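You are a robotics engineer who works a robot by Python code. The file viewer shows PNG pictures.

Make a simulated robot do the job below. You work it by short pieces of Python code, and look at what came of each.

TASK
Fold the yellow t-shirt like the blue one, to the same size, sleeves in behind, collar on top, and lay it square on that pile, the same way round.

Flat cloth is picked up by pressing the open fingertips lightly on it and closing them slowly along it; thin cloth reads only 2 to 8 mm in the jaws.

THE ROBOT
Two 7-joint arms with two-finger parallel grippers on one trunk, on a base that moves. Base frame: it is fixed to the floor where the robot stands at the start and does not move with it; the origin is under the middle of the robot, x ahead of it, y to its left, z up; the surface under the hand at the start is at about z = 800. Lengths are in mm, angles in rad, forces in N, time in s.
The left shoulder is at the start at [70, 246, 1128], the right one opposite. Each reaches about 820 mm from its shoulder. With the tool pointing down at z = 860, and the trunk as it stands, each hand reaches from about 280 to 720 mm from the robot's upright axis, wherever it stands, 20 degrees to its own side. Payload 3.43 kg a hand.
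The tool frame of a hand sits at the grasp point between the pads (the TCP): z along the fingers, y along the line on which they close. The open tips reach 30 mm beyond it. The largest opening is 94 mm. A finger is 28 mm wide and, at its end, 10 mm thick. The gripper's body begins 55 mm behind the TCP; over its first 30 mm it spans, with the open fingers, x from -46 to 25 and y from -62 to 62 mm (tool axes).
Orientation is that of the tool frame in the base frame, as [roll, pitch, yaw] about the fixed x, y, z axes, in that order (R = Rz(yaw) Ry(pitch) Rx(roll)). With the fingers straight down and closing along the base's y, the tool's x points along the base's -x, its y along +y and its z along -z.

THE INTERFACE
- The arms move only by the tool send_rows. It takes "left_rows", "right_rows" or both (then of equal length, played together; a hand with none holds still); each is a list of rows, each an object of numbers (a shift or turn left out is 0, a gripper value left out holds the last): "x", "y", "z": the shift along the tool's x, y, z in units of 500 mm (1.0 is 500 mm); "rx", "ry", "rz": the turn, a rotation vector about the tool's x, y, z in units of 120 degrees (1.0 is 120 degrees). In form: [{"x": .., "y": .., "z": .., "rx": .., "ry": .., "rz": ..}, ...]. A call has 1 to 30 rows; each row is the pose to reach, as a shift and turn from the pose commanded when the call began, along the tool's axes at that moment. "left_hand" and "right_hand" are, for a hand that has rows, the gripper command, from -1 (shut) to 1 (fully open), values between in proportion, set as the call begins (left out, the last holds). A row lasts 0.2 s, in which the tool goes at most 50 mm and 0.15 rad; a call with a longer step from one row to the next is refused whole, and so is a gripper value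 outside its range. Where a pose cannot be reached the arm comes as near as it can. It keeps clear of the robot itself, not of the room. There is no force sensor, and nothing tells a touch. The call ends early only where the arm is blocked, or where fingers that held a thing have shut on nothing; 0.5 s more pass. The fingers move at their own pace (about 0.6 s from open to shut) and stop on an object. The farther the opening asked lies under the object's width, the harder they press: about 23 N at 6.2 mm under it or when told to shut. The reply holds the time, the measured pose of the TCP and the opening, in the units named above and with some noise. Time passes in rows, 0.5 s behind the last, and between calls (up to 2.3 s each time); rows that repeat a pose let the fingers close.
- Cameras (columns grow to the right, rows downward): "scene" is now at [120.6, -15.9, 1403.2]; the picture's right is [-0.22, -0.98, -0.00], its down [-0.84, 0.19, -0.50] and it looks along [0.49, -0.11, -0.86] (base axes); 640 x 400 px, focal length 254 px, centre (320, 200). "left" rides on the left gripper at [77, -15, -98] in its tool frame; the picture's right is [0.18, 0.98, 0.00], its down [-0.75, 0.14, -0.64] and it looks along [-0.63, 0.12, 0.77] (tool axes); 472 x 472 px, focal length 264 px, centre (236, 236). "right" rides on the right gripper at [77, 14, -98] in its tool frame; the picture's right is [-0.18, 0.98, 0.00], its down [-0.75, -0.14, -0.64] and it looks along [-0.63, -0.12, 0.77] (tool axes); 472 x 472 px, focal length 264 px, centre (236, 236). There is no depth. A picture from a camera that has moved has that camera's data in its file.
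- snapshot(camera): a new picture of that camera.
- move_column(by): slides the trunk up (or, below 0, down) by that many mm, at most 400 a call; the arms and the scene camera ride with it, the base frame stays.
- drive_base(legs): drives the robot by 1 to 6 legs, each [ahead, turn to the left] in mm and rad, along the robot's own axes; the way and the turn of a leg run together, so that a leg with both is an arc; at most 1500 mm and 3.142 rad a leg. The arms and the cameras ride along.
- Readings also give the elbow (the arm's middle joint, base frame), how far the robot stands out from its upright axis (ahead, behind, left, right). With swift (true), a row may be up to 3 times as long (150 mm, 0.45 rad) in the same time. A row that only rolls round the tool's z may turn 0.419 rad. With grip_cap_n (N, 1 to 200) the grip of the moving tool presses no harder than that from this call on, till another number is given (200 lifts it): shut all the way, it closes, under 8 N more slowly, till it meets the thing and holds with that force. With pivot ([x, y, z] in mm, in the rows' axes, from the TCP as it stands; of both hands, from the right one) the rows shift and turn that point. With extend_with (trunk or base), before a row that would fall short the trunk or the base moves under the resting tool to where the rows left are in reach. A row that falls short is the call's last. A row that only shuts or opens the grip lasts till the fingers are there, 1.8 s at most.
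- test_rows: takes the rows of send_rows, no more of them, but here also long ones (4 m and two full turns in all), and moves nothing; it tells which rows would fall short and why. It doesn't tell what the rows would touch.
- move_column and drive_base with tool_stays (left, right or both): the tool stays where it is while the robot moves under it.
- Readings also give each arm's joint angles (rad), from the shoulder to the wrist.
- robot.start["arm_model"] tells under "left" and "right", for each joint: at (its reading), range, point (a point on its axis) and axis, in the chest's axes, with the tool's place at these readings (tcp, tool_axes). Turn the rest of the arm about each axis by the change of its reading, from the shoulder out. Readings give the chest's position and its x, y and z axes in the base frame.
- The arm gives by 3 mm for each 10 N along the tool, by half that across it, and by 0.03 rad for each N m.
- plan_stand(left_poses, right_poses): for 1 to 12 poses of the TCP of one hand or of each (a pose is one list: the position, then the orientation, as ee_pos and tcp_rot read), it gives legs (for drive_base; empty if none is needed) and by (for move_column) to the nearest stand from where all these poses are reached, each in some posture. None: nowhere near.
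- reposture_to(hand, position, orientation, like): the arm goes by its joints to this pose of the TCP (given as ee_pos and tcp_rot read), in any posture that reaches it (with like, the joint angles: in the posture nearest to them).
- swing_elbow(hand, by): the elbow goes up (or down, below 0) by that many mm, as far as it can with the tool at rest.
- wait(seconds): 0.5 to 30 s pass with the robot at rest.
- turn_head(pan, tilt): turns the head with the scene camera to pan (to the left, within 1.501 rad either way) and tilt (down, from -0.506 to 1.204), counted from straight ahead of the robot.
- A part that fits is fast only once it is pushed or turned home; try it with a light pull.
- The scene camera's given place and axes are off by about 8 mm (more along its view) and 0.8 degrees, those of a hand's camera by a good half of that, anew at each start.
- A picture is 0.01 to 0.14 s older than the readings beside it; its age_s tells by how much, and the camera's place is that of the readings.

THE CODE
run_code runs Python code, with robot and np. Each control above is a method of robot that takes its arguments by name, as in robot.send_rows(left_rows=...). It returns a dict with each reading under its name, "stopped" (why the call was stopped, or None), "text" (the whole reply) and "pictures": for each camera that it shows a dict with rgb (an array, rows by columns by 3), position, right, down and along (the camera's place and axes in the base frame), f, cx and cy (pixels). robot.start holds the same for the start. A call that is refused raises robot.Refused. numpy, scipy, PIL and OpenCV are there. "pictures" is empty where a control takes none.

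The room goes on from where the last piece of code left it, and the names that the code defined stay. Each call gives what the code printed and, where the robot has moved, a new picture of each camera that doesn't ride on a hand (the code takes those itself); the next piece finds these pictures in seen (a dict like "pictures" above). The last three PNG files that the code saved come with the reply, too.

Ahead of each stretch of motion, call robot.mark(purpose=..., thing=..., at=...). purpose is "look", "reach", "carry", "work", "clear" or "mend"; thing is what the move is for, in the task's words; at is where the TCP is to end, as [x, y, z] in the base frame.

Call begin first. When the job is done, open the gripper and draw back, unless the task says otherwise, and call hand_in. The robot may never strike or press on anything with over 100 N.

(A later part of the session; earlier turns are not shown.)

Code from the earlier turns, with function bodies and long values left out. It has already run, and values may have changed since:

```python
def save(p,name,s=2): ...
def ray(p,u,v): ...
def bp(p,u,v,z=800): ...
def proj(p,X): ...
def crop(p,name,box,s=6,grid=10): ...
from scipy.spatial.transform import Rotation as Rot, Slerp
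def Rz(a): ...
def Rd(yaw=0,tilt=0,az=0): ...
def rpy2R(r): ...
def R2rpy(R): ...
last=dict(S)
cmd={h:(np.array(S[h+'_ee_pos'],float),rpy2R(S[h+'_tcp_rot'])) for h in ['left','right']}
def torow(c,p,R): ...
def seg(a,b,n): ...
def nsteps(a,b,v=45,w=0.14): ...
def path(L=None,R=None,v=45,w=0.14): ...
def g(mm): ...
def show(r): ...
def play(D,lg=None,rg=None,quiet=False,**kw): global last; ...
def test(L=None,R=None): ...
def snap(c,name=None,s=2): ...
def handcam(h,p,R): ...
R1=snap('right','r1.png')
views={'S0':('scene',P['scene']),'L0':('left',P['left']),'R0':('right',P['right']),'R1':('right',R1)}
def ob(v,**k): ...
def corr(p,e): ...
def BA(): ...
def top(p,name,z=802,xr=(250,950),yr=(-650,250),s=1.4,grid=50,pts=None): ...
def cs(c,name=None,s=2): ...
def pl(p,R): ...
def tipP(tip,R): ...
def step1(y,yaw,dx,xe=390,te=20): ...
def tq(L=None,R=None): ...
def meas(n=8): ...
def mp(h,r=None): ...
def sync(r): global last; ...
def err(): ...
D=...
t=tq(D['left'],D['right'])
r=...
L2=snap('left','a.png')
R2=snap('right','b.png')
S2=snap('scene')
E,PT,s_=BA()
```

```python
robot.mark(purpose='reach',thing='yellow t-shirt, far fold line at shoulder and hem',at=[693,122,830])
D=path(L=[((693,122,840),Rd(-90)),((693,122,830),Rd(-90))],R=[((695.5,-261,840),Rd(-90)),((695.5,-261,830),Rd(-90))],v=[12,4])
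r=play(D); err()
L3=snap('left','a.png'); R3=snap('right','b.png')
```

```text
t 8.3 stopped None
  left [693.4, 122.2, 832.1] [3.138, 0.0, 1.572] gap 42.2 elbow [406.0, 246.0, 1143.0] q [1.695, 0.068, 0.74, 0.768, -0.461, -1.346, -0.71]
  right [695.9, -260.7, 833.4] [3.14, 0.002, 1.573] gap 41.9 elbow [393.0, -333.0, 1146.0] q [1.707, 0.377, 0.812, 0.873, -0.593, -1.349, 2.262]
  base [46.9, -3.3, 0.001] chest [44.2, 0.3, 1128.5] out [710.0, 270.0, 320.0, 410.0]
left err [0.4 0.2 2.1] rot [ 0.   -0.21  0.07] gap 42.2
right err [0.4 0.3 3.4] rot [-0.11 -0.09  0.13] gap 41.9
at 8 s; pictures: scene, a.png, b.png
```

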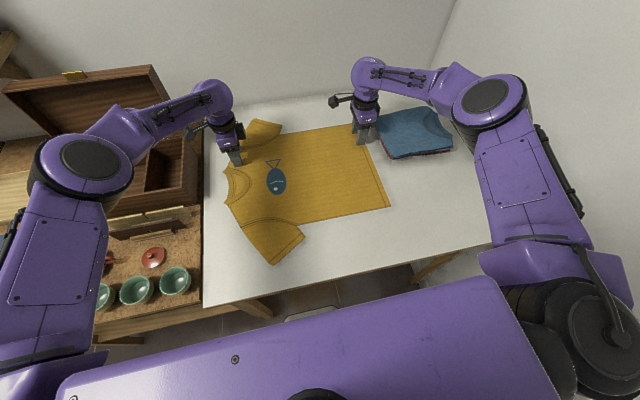

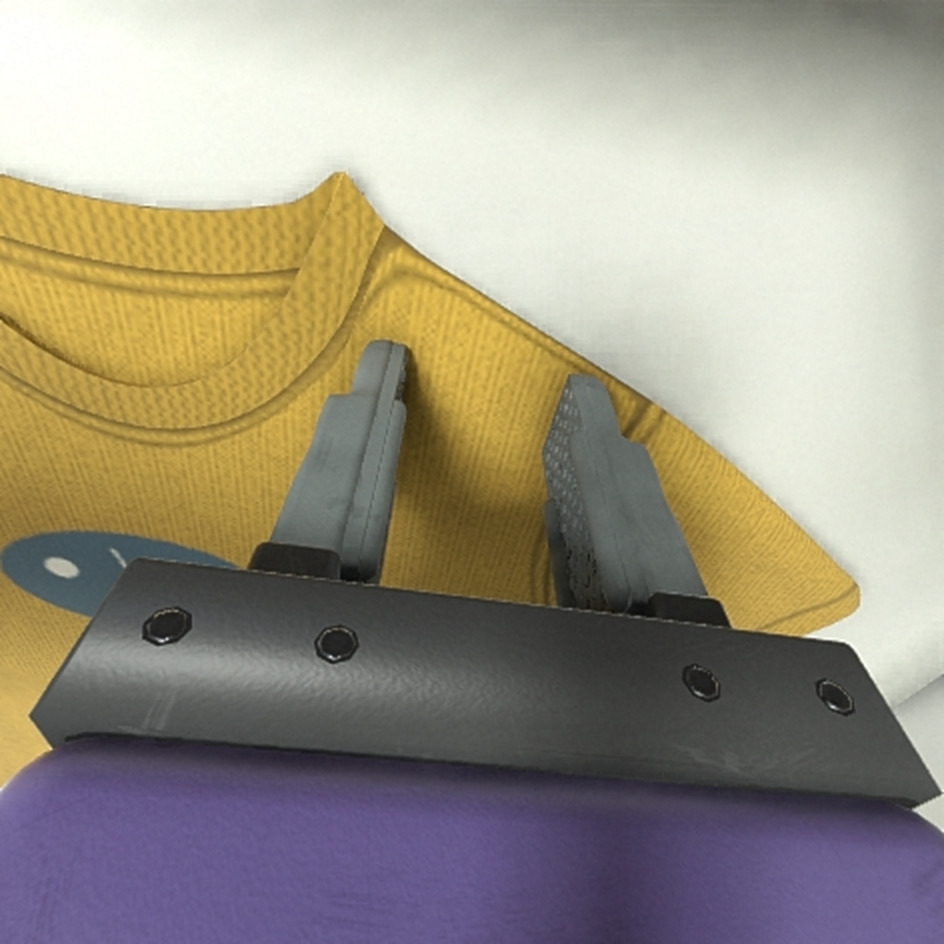

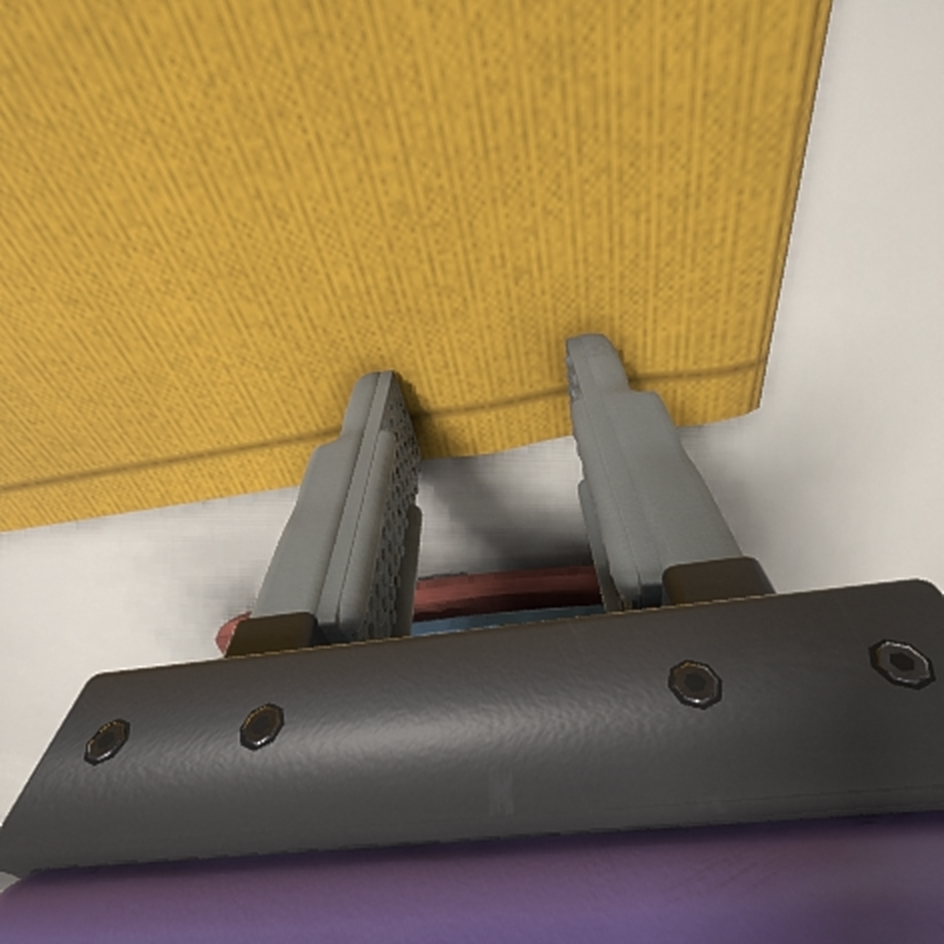

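```python
robot.mark(purpose='work',thing='yellow t-shirt, pinch the far fold line',at=[693,122,831])
D={'left':[((693,122,830.5),Rd(-90))]*5,'right':[((695.5,-261,831.5),Rd(-90))]*5}
r=play(D,lg=0,rg=0,grip_cap_n=22); err()
L3=snap('left','a.png'); R3=snap('right','b.png')
```

```text
t 9.4 stopped None
  left [693.3, 122.1, 832.2] [3.14, 0.0, 1.574] gap 4.3 elbow [406.0, 246.0, 1142.0] q [1.695, 0.068, 0.742, 0.766, -0.457, -1.349, -0.71]
  right [695.7, -260.3, 833.6] [-3.14, 0.002, 1.571] gap 5.3 elbow [393.0, -332.0, 1146.0] q [1.709, 0.375, 0.808, 0.873, -0.588, -1.353, 2.265]
  base [46.8, -3.3, 0.001] chest [44.5, -0.0, 1128.3] out [710.0, 270.0, 320.0, 410.0]
left err [0.3 0.1 1.7] rot [ 0.   -0.09  0.18] gap 4.3
right err [0.2 0.7 2.1] rot [-0.11  0.09  0.01] gap 5.3
at 10 s; pictures: scene, a.png, b.png
```

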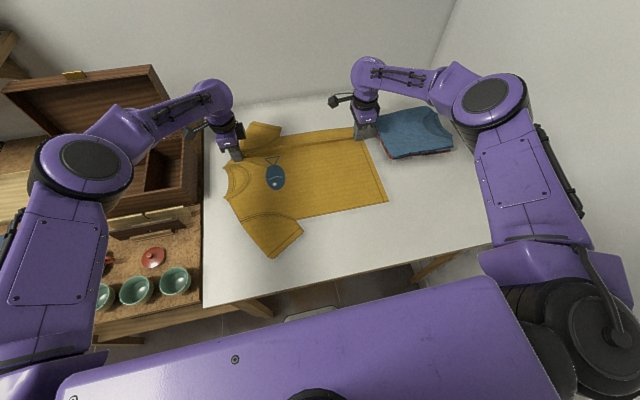

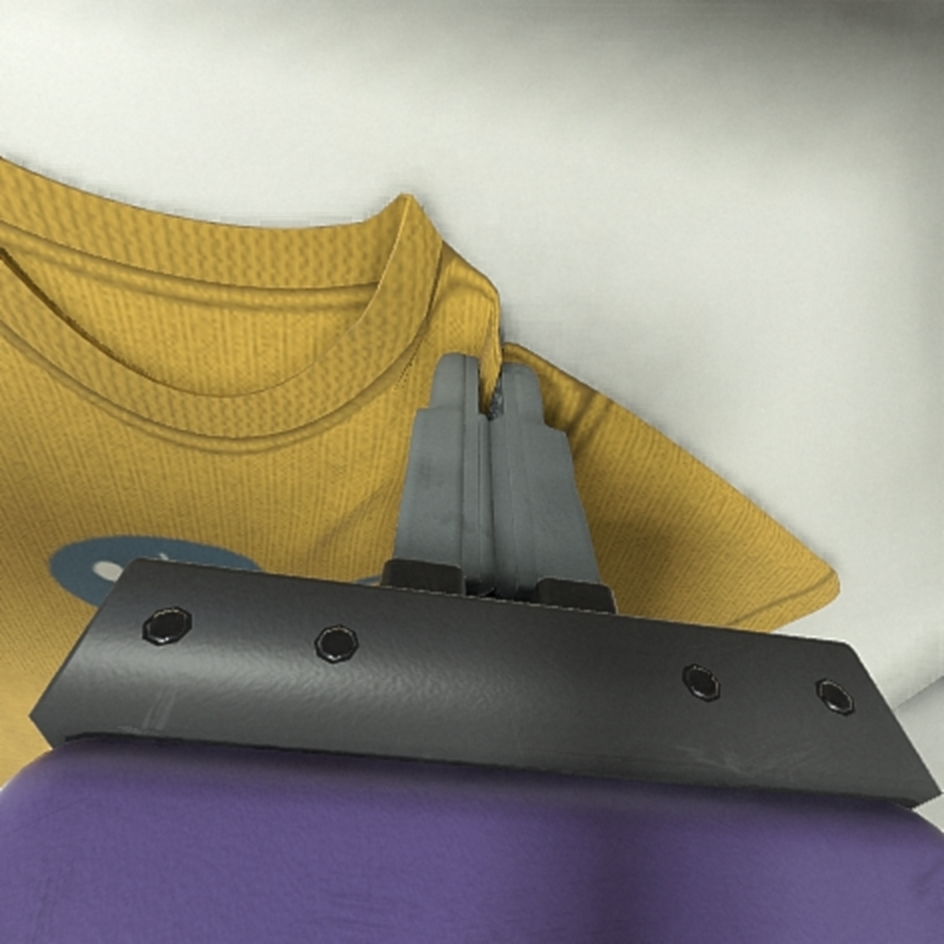

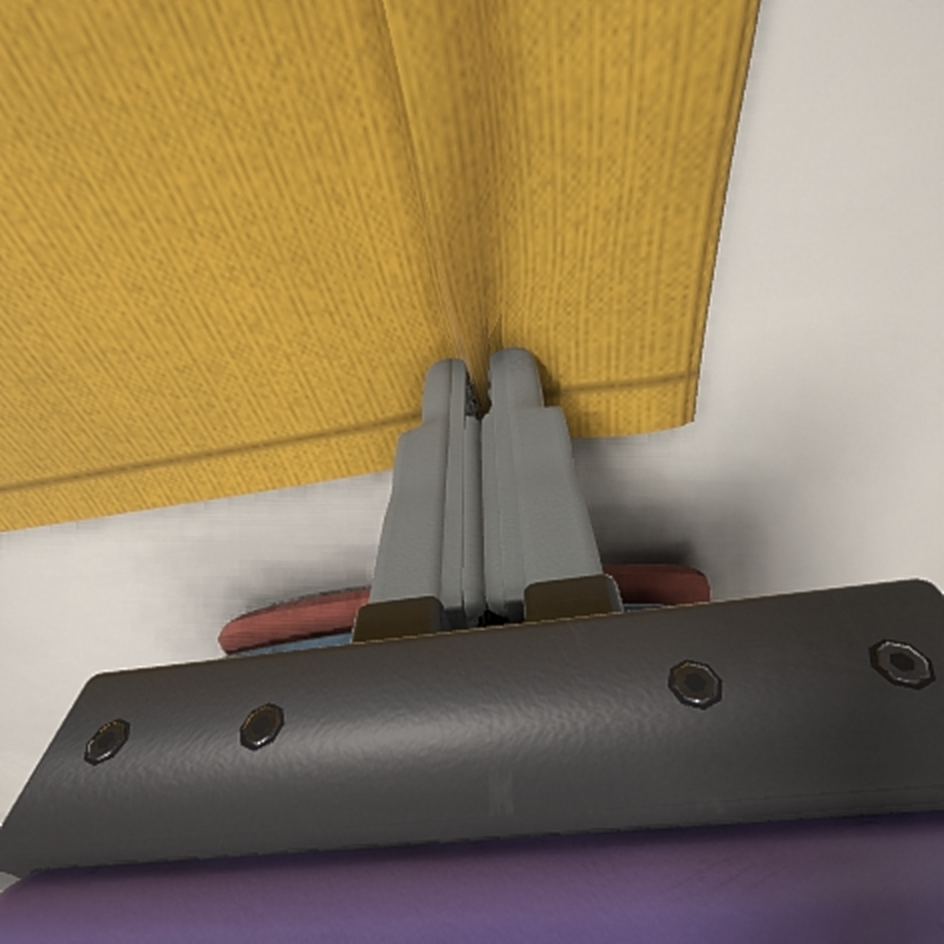

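```python
from scipy.interpolate import PchipInterpolator
def curve(K,n,ease=True):
    "smooth path through key rows K (first 3 columns set the spacing); n samples, start left out"
    K=np.array(K,float); s=np.r_[0,np.cumsum(np.maximum(np.linalg.norm(np.diff(K[:,:3],axis=0),axis=1),1))]
    t=np.arange(1,n+1)/n
    if ease: t=0.45*t+0.55*(0.5-0.5*np.cos(np.pi*t))
    return PchipInterpolator(s,K)(t*s[-1])
K=curve([(694,0,801,0),(698,0,880,6),(722,0,1020,24),(765,0,1152,42)],16)
D={'left':[tipP((x-1,122,z),Rd(-90,a)) for x,_,z,a in K],'right':[tipP((x+1,-261,z),Rd(-90,a)) for x,_,z,a in K]}
t=tq(D['left'],D['right']); print(t)
if t.startswith('every'):
    robot.mark(purpose='work',thing='yellow t-shirt, lift by the fold line to turn it over',at=list(D['left'][-1][0]))
    r=play(D); err()
    L3=snap('left','a.png'); R3=snap('right','b.png'); S3=snap('scene','c.png')
```

```text
every row is in reach
t 13.6 stopped None
  left [744.5, 121.9, 1174.1] [2.407, 0.002, 1.571] gap 4.3 elbow [323.0, 285.0, 1327.0] q [2.416, 0.201, 0.712, 1.197, -0.792, -1.009, -0.545]
  right [746.6, -261.0, 1173.6] [2.407, -0.004, 1.573] gap 4.0 elbow [307.0, -385.0, 1297.0] q [2.374, 0.572, 0.822, 1.274, -0.963, -1.072, 2.429]
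  base [46.8, -3.3, 0.001] chest [45.6, -0.1, 1127.3] out [730.0, 270.0, 360.0, 460.0]
left err [ 0.57 -0.1  -0.19] rot [-0.11 -0.09  0.01] gap 4.3
right err [ 0.67  0.   -0.69] rot [ 0.23 -0.09  0.13] gap 4.0
at 15 s; pictures: scene, a.png, b.png, c.png
```

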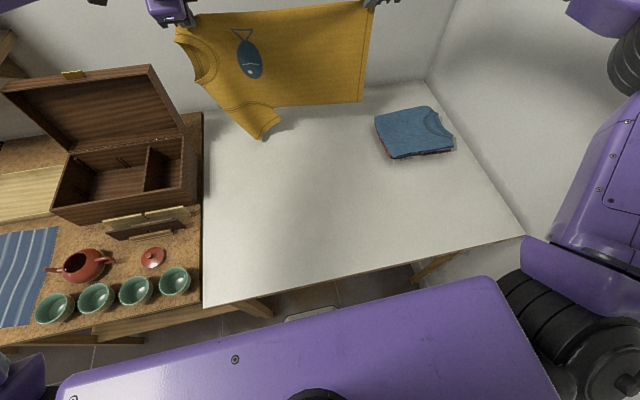

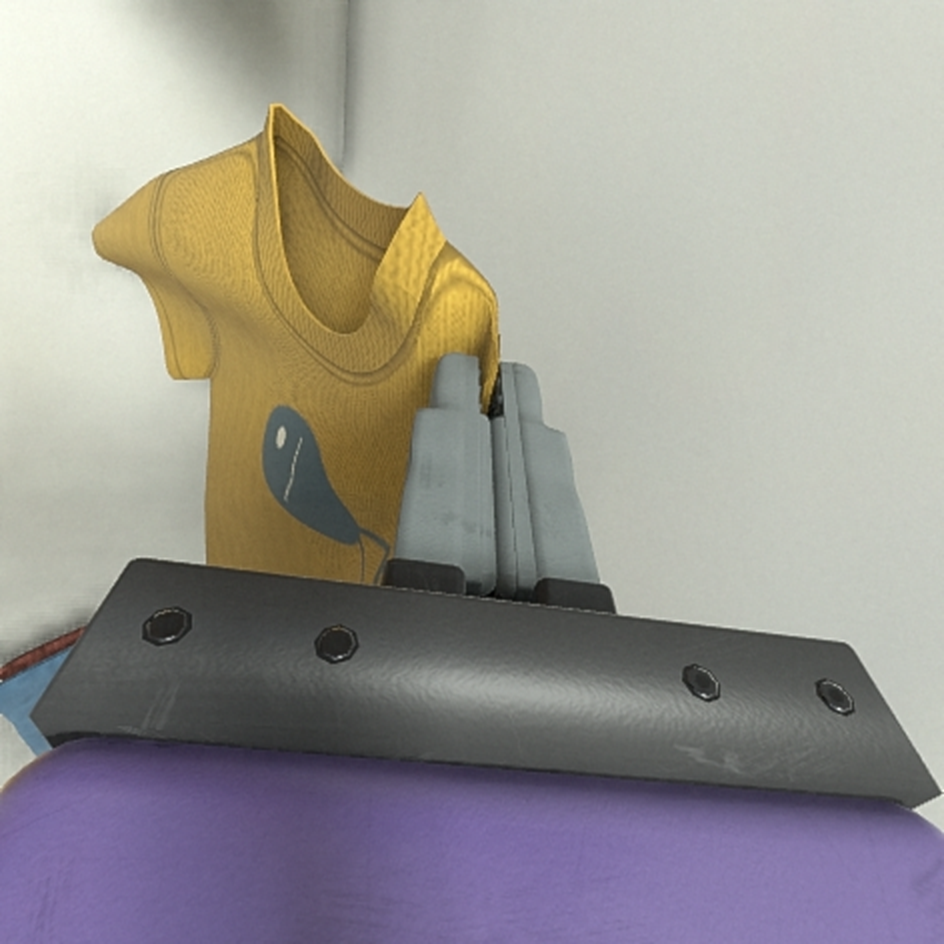

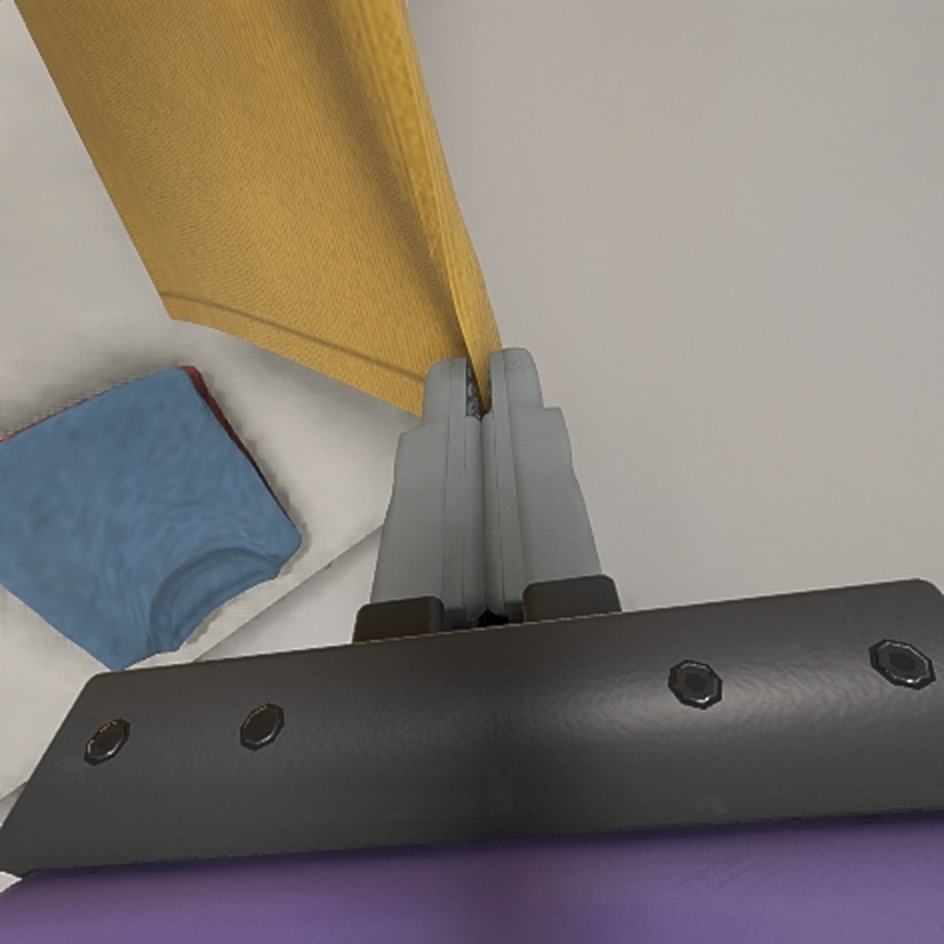

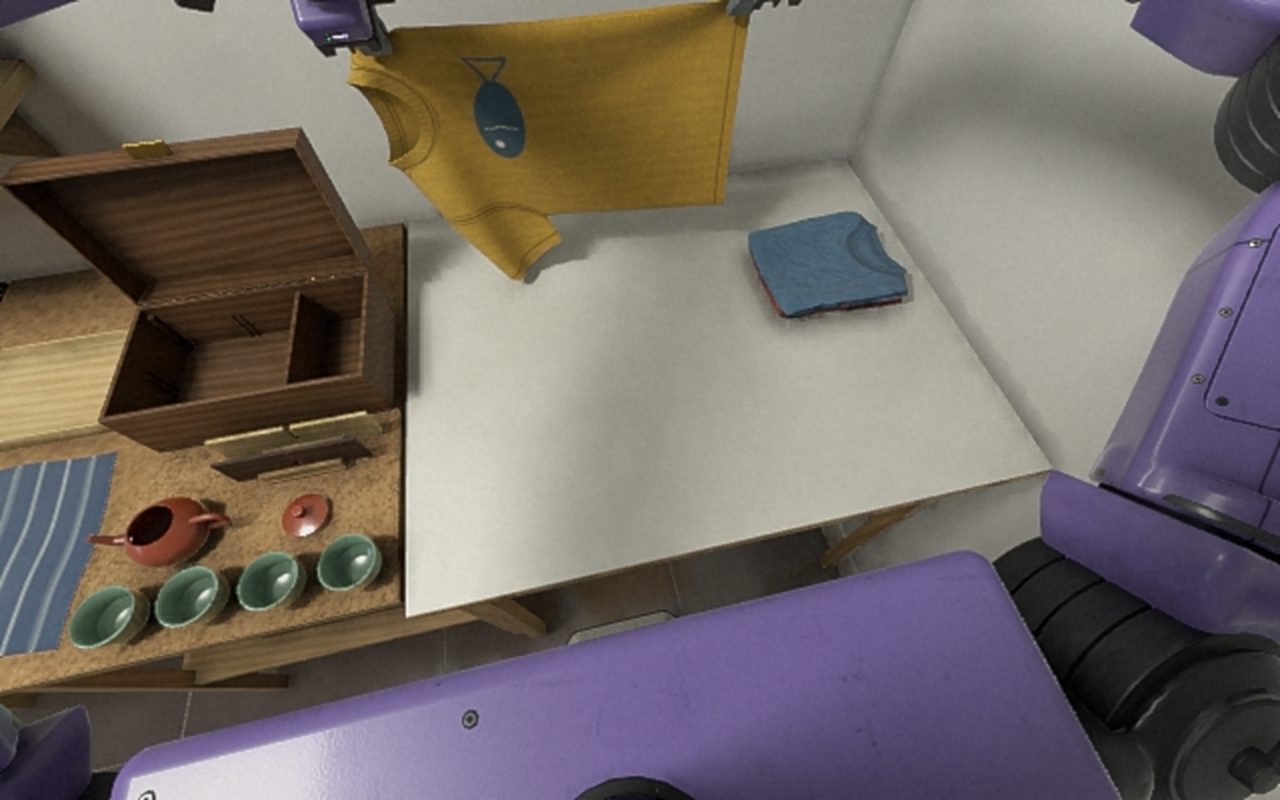

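```python
def tri(*a):
    A=np.zeros((3,3)); b=np.zeros(3)
    for p,u,v in a:
        d=ray(p,u,v); M=np.eye(3)-np.outer(d,d); A+=M; b+=M@p['position']
    X=np.linalg.solve(A,b); return X.round(1),[(proj(p,X)-[u,v]).round(1).tolist() for p,u,v in a]
cS=cs('scene'); cL=cs('left'); cR=cs('right')
print('tip',tri((cS,260,139),(cL,47,120)))
print('low',tri((cS,281.5,119),(cL,86,189)))
print('pit',tri((cS,274,108),(cL,105,188)))
print('collar low',tri((cS,194,82),(cL,137,52)))
print('hem',tri((cS,362,102),(cR,87,159)))
print('blue nl',tri((cS,391,158),(corr(R1,E['right']),243,114.5)))
print('blue colf',tri((cS,438,113.5),(cR,139.5,289),(corr(R1,E['right']),224,222.5)))
print('blue coln',tri((cS,453,135.5),(cR,90,326),(corr(R1,E['right']),177,208)))
print('blue fl',tri((cS,375,116),(cR,92,184),(corr(R1,E['right']),328.5,173)))
print('blue nr',tri((cS,453.5,147),(cR,58,335),(corr(R1,E['right']),160,193)))
top(cR,'a.png',z=836,xr=(520,830),yr=(-600,-270),s=3,grid=25)
crop(cS,'b.png',(160,0,400,160),5)
```

```text
tip (array([744.9,  49.4, 817.4]), [[-0.2, 0.2], [0.6, 0.7]])
low (array([760.9, -28.3, 870.1]), [[-0.1, 0.1], [0.3, 0.3]])
pit (array([776.2, -12.5, 901.8]), [[-0.0, 0.1], [0.1, 0.1]])
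collar low (array([ 772.1,  167.2, 1018. ]), [[0.4, -0.5], [-1.5, -2.4]])
hem (array([ 749.3, -277.4,  900. ]), [[0.6, -0.1], [-0.5, -1.6]])
blue nl (array([ 470.4, -244.6,  981.4]), [[0.1, -0.7], [-1.3, -3.9]])
blue colf (array([ 723.8, -544. ,  832.2]), [[0.8, -0.8], [-1.0, -1.3], [-0.4, -0.2]])
blue coln (array([ 622.9, -549.4,  830.2]), [[1.2, -0.6], [-1.3, -1.9], [0.0, 0.2]])
blue fl (array([ 747.8, -329.2,  836. ]), [[0.0, 0.3], [0.1, -0.3], [0.0, 0.6]])
blue nr (array([ 580.6, -529.9,  826.4]), [[0.8, -0.2], [-0.9, -1.5], [0.1, 0.5]])
at 15 s; pictures: a.png, b.png
```

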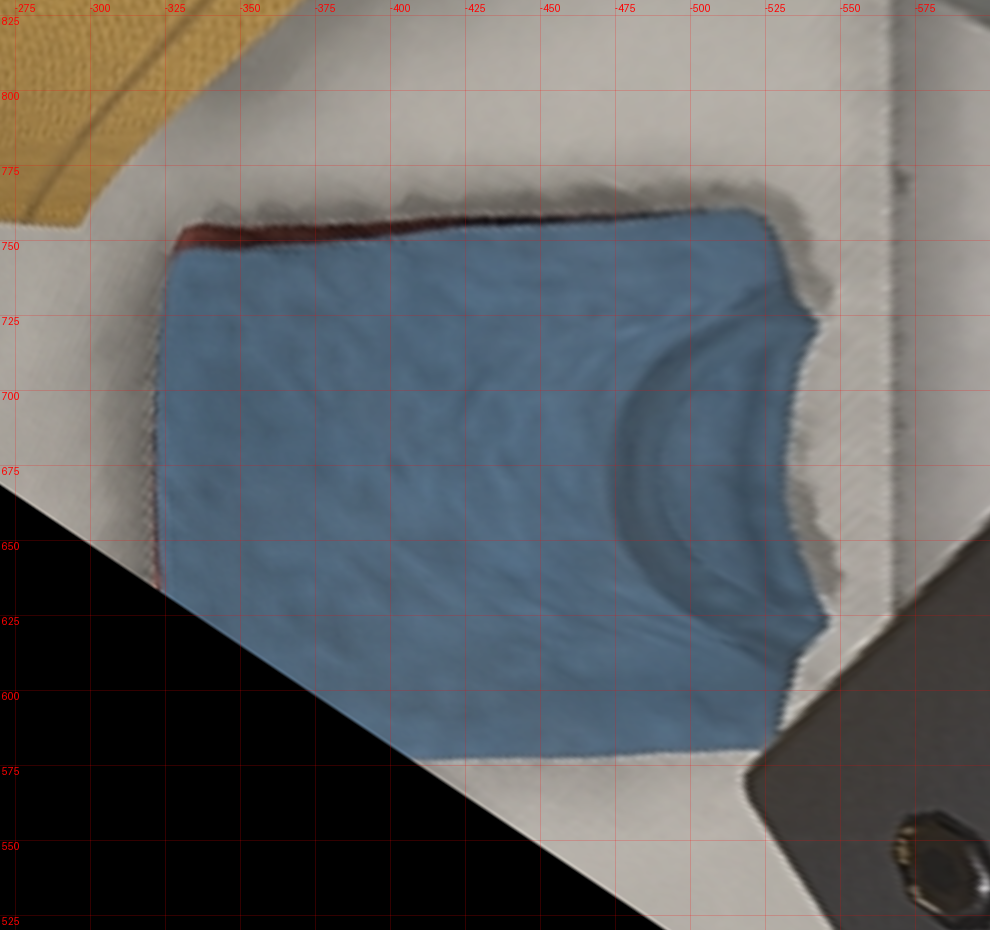

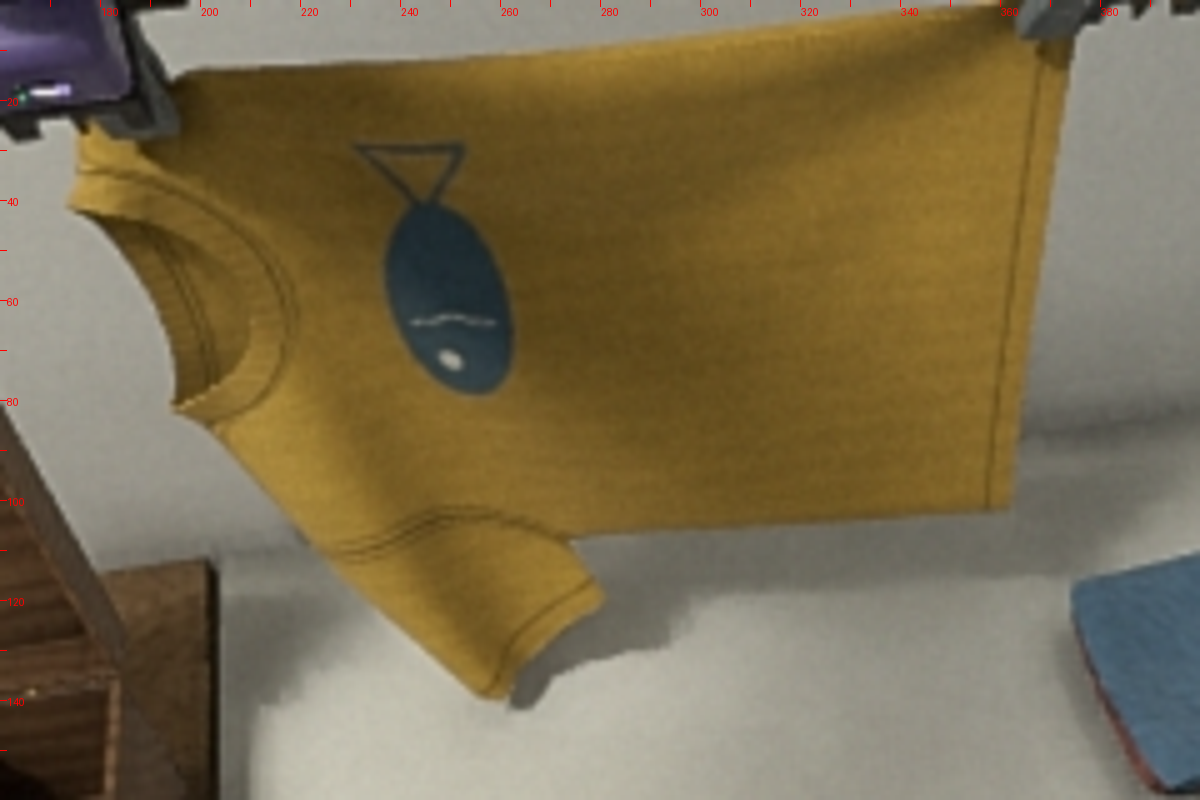

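```python
K=curve([(765,0,1152,42),(742,0,1135,41),(696,0,1104,38),(563,0,983,27),(440,0,864,14),(386,0,811,8)],20)
D={'left':[tipP((x-1,122,z),Rd(-90,a)) for x,_,z,a in K],'right':[tipP((x+1,-261,z),Rd(-90,a)) for x,_,z,a in K]}
t=tq(D['left'],D['right']); print(t)
if t.startswith('every'):
    robot.mark(purpose='work',thing='yellow t-shirt, lay it face down with one side folded in',at=list(D['left'][-1][0]))
    r=play(D); err()
    cL=cs('left','a.png'); cR=cs('right','b.png'); cS=cs('scene'); top(cS,'c.png')
```

```text
every row is in reach
t 19.6 stopped None
  left [381.8, 121.8, 840.7] [2.998, -0.004, 1.571] gap 4.3 elbow [309.0, 227.1, 1344.0] q [2.505, -0.023, 0.457, 2.389, -1.415, -0.351, 0.368]
  right [383.6, -261.4, 841.4] [3.0, -0.002, 1.574] gap 4.0 elbow [293.0, -215.0, 1356.0] q [2.583, -0.117, -0.08, 2.485, -1.335, 0.171, 2.827]
  base [46.8, -3.3, 0.001] chest [45.5, -0.1, 1127.6] out [380.0, 270.0, 310.0, 310.0]
left err [ 0.98 -0.2  -0.01] rot [ 0.23 -0.23  0.01] gap 4.3
right err [ 0.78 -0.4   0.69] rot [ 0.11 -0.11  0.18] gap 4.0
at 20 s; pictures: scene, a.png, b.png, c.png
```

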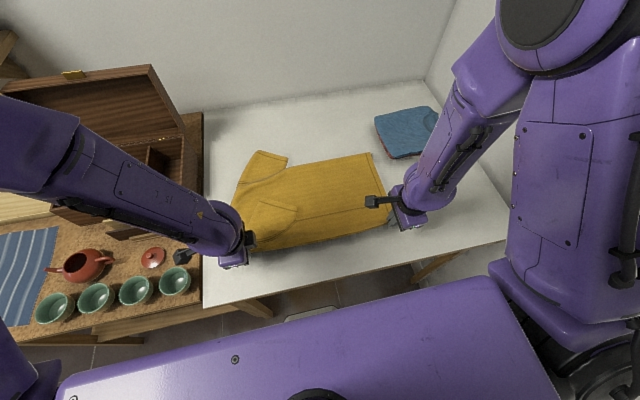

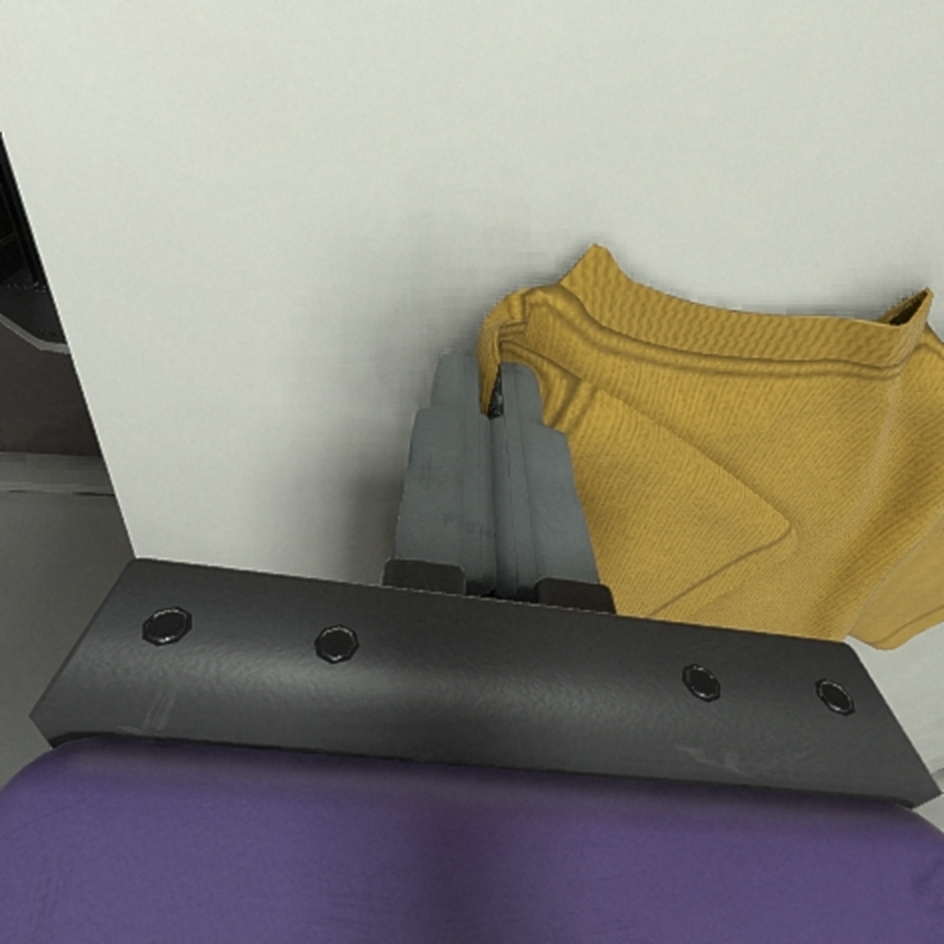

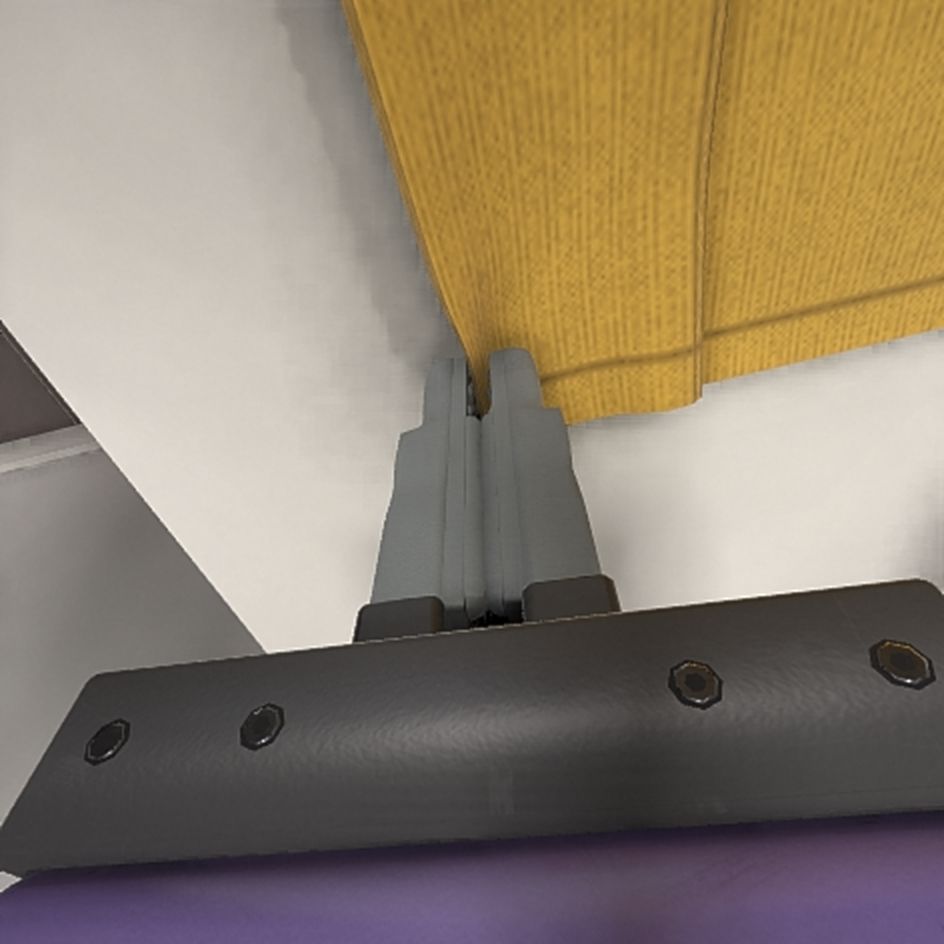

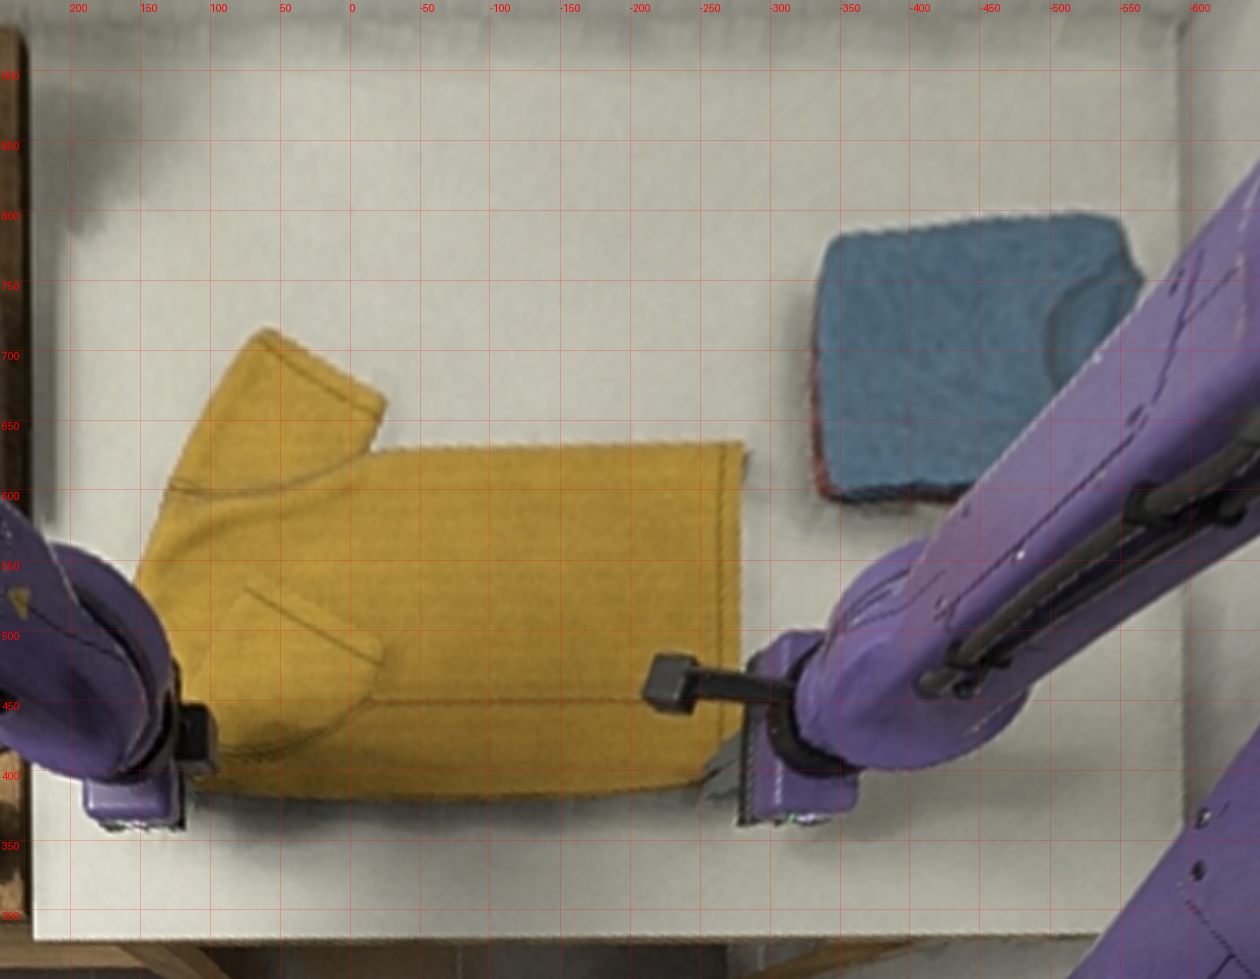

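```python
robot.mark(purpose='clear',thing='yellow t-shirt, first side fold',at=[380,122,880])
W=[(382,812,5),(378,816,2),(377,826,0),(378,848,0)]
D={'left':[tipP((x-1,122,z),Rd(-90,a)) for x,z,a in W],'right':[tipP((x+1,-261,z),Rd(-90,a)) for x,z,a in W]}
t=tq(D['left'],D['right']); print(t)
r=play(D,lg=28,rg=28,quiet=True)
robot.mark(purpose='reach',thing='yellow t-shirt, far sleeve and far hem corner',at=[685,45,870])
KL=curve([(377,122,878),(420,112,905),(600,70,905),(675,50,880)],10)
KR=curve([(379,-261,878),(420,-261,905),(560,-261,905),(612,-261,880)],10)
D={'left':[(k,Rd(-90)) for k in KL],'right':[(k,Rd(-90)) for k in KR]}
t=tq(D['left'],D['right']); print(t)
if t.startswith('every'):
    r=play(D,lg=32,rg=32); err()
cL=cs('left','a.png'); cR=cs('right','b.png'); cS=cs('scene'); top(cS,'c.png',xr=(300,780),yr=(-350,220),s=2.2,grid=25,z=804)
```

```text
every row is in reach
every row is in reach
t 23.6 stopped None
  left [674.9, 49.6, 879.9] [-3.14, -0.002, 1.569] gap 32.2 elbow [401.0, 214.0, 1173.0] q [1.798, -0.042, 0.761, 0.817, -0.391, -1.421, -0.559]
  right [612.8, -260.9, 879.7] [3.142, 0.0, 1.573] gap 31.9 elbow [352.0, -357.0, 1258.0] q [2.171, 0.433, 0.414, 1.484, -0.48, -1.065, 2.281]
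  base [46.8, -3.3, 0.001] chest [45.2, -0.1, 1128.8] out [690.0, 270.0, 310.0, 430.0]
left err [-0.1 -0.4 -0.1] rot [ 0.11  0.09 -0.1 ] gap 32.2
right err [ 0.8  0.1 -0.3] rot [-0.    0.02  0.13] gap 31.9
at 24 s; pictures: scene, a.png, b.png, c.png
```

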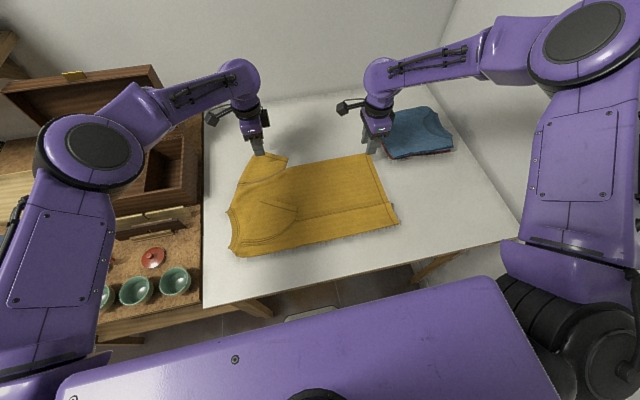

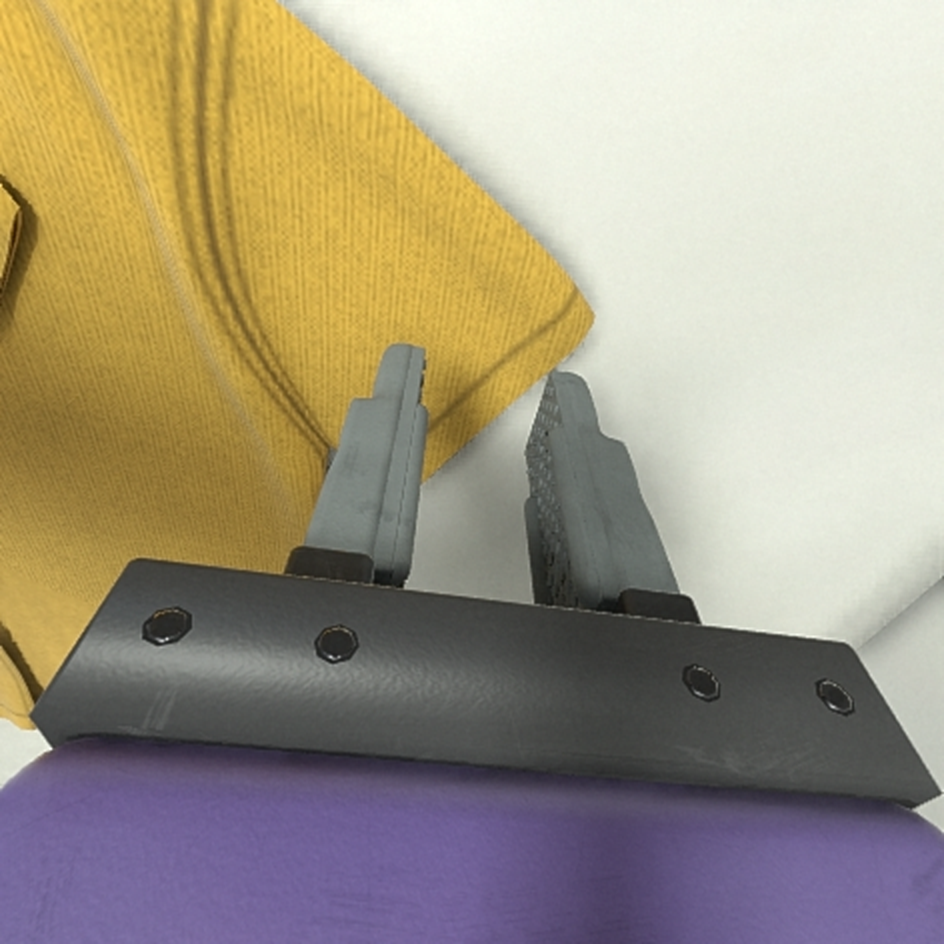

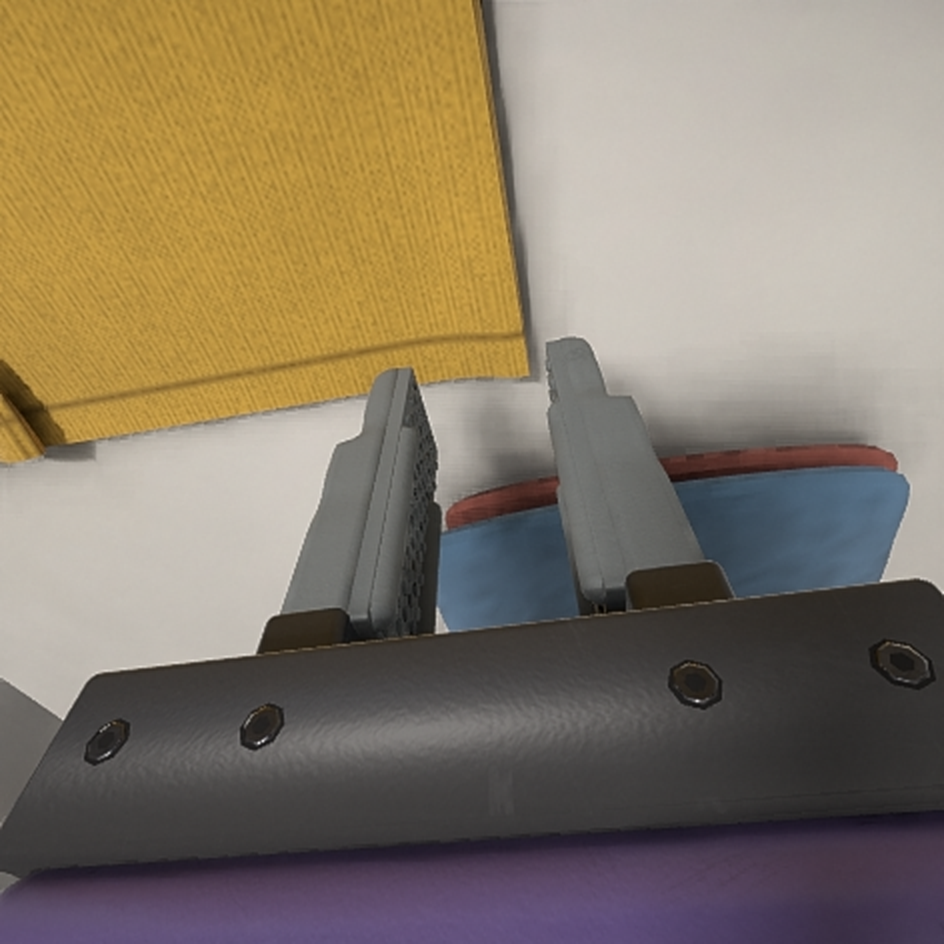

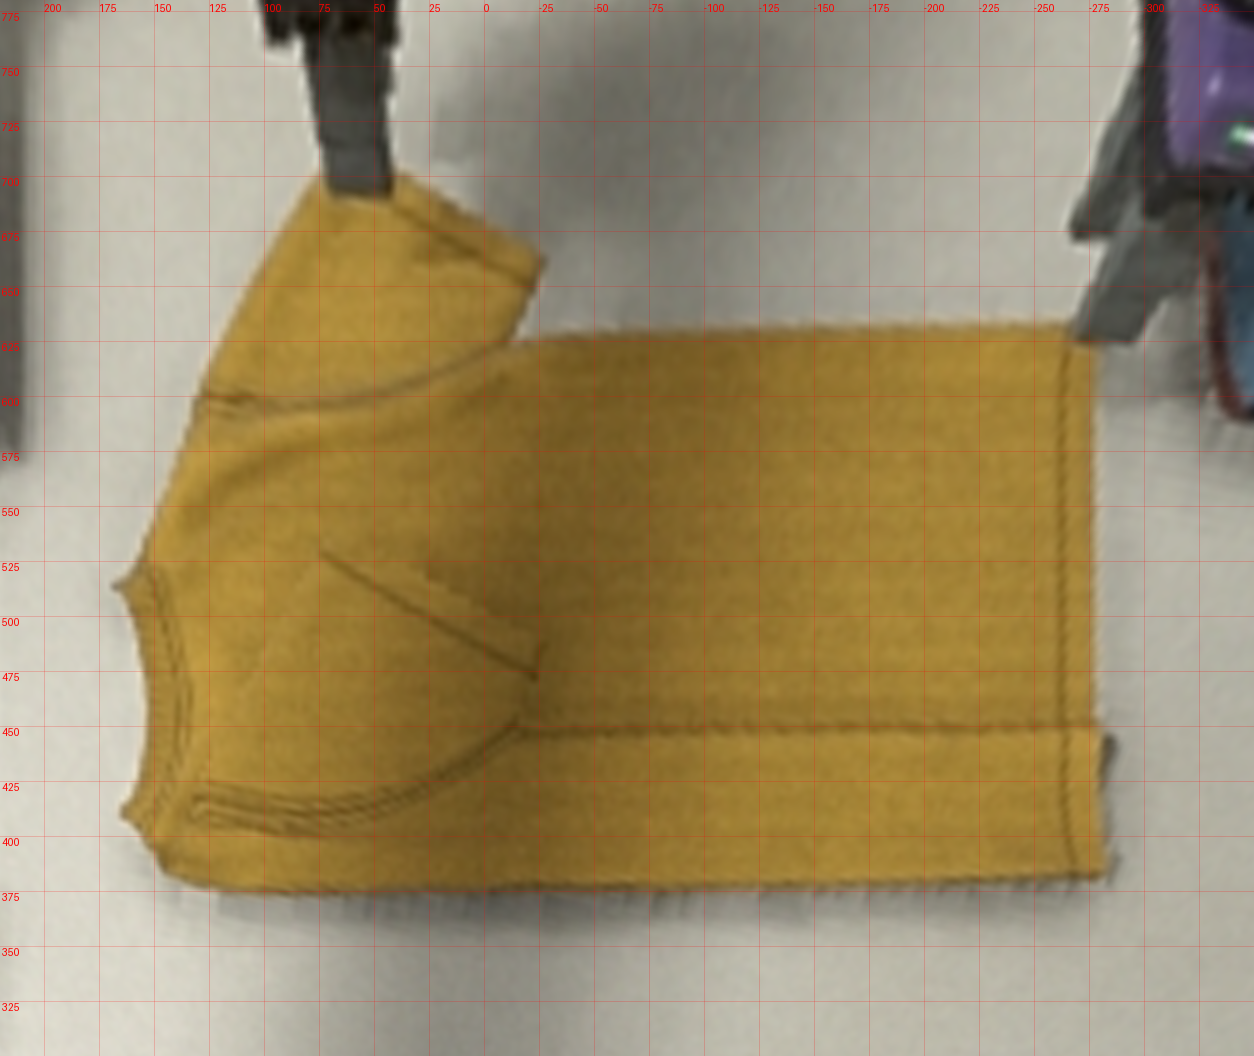

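```python
top(cL,'a.png',xr=(520,760),yr=(-50,170),s=4,grid=10,z=804)
top(cR,'b.png',xr=(430,680),yr=(-330,-150),s=4,grid=10,z=804)
```

```text
at 24 s; pictures: a.png, b.png
```

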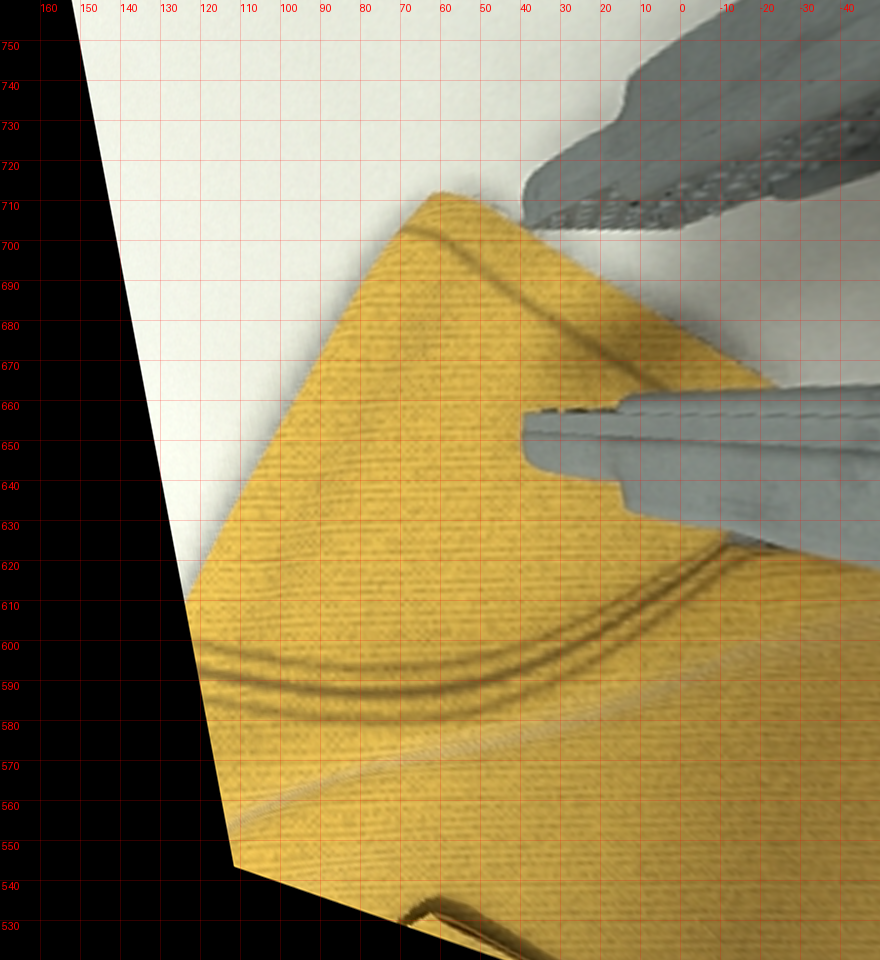

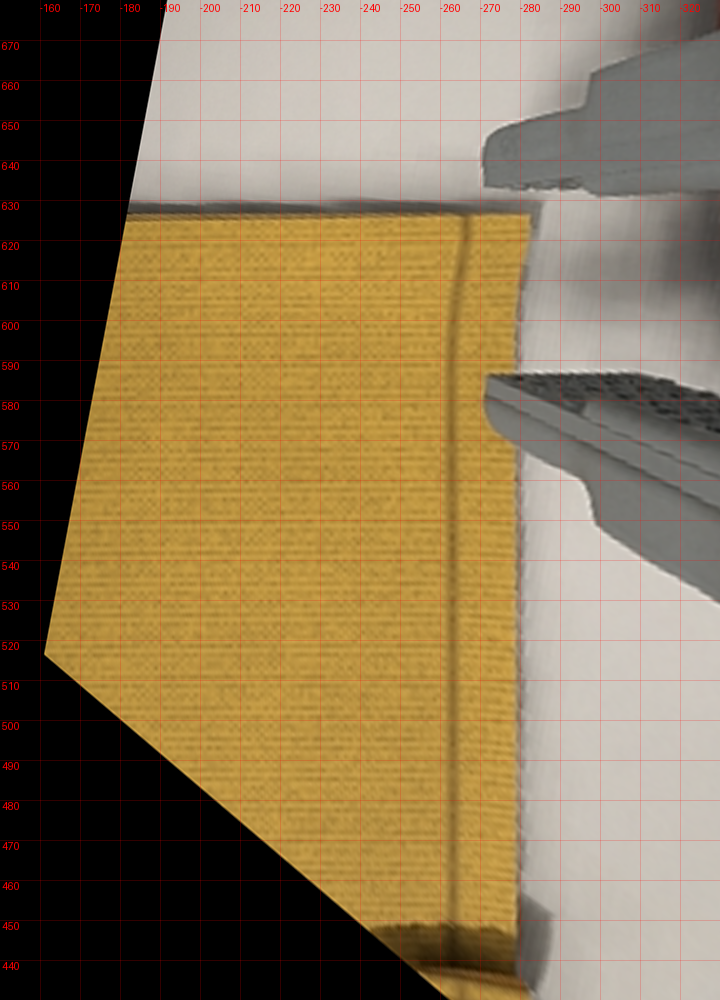

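```python
robot.mark(purpose='reach',thing='yellow t-shirt, far sleeve and far hem corner',at=[680,56,831])
D=path(L=[((680,56,840),Rd(-90)),((680,56,830.3),Rd(-90))],R=[((606,-261,840),Rd(-90)),((606,-261,831.3),Rd(-90))],v=[15,5])
r=play(D,quiet=True); err()
robot.mark(purpose='work',thing='yellow t-shirt, pinch the far sleeve and hem corner',at=[680,56,831])
D={h:[cmd[h]]*4 for h in cmd}
r=play(D,lg=0,rg=0,grip_cap_n=22); err()
cL=cs('left','a.png'); cR=cs('right','b.png'); cS=cs('scene'); top(cS,'c.png',xr=(300,780),yr=(-350,220),s=2.2,grid=25,z=804)
```

```text
left err [0.3 0.1 1.9] rot [ 0.11 -0.21  0.01] gap 32.2
right err [0.4 0.6 2. ] rot [ 0.   -0.21  0.13] gap 31.9
t 31.0 stopped None
  left [680.6, 55.9, 832.5] [3.138, 0.0, 1.571] gap 5.0 elbow [403.0, 205.0, 1137.0] q [1.681, -0.073, 0.73, 0.709, -0.415, -1.365, -0.621]
  right [606.2, -260.2, 833.6] [-3.14, 0.0, 1.574] gap 5.9 elbow [364.0, -353.0, 1235.0] q [2.079, 0.417, 0.403, 1.473, -0.539, -0.963, 2.269]
  base [46.8, -3.3, 0.001] chest [44.4, 0.1, 1127.8] out [700.0, 270.0, 310.0, 430.0]
left err [ 0.6 -0.1  2.2] rot [ 0.   -0.21  0.01] gap 5.0
right err [0.2 0.8 2.3] rot [-0.    0.09  0.18] gap 5.9
at 31 s; pictures: scene, a.png, b.png, c.png
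```

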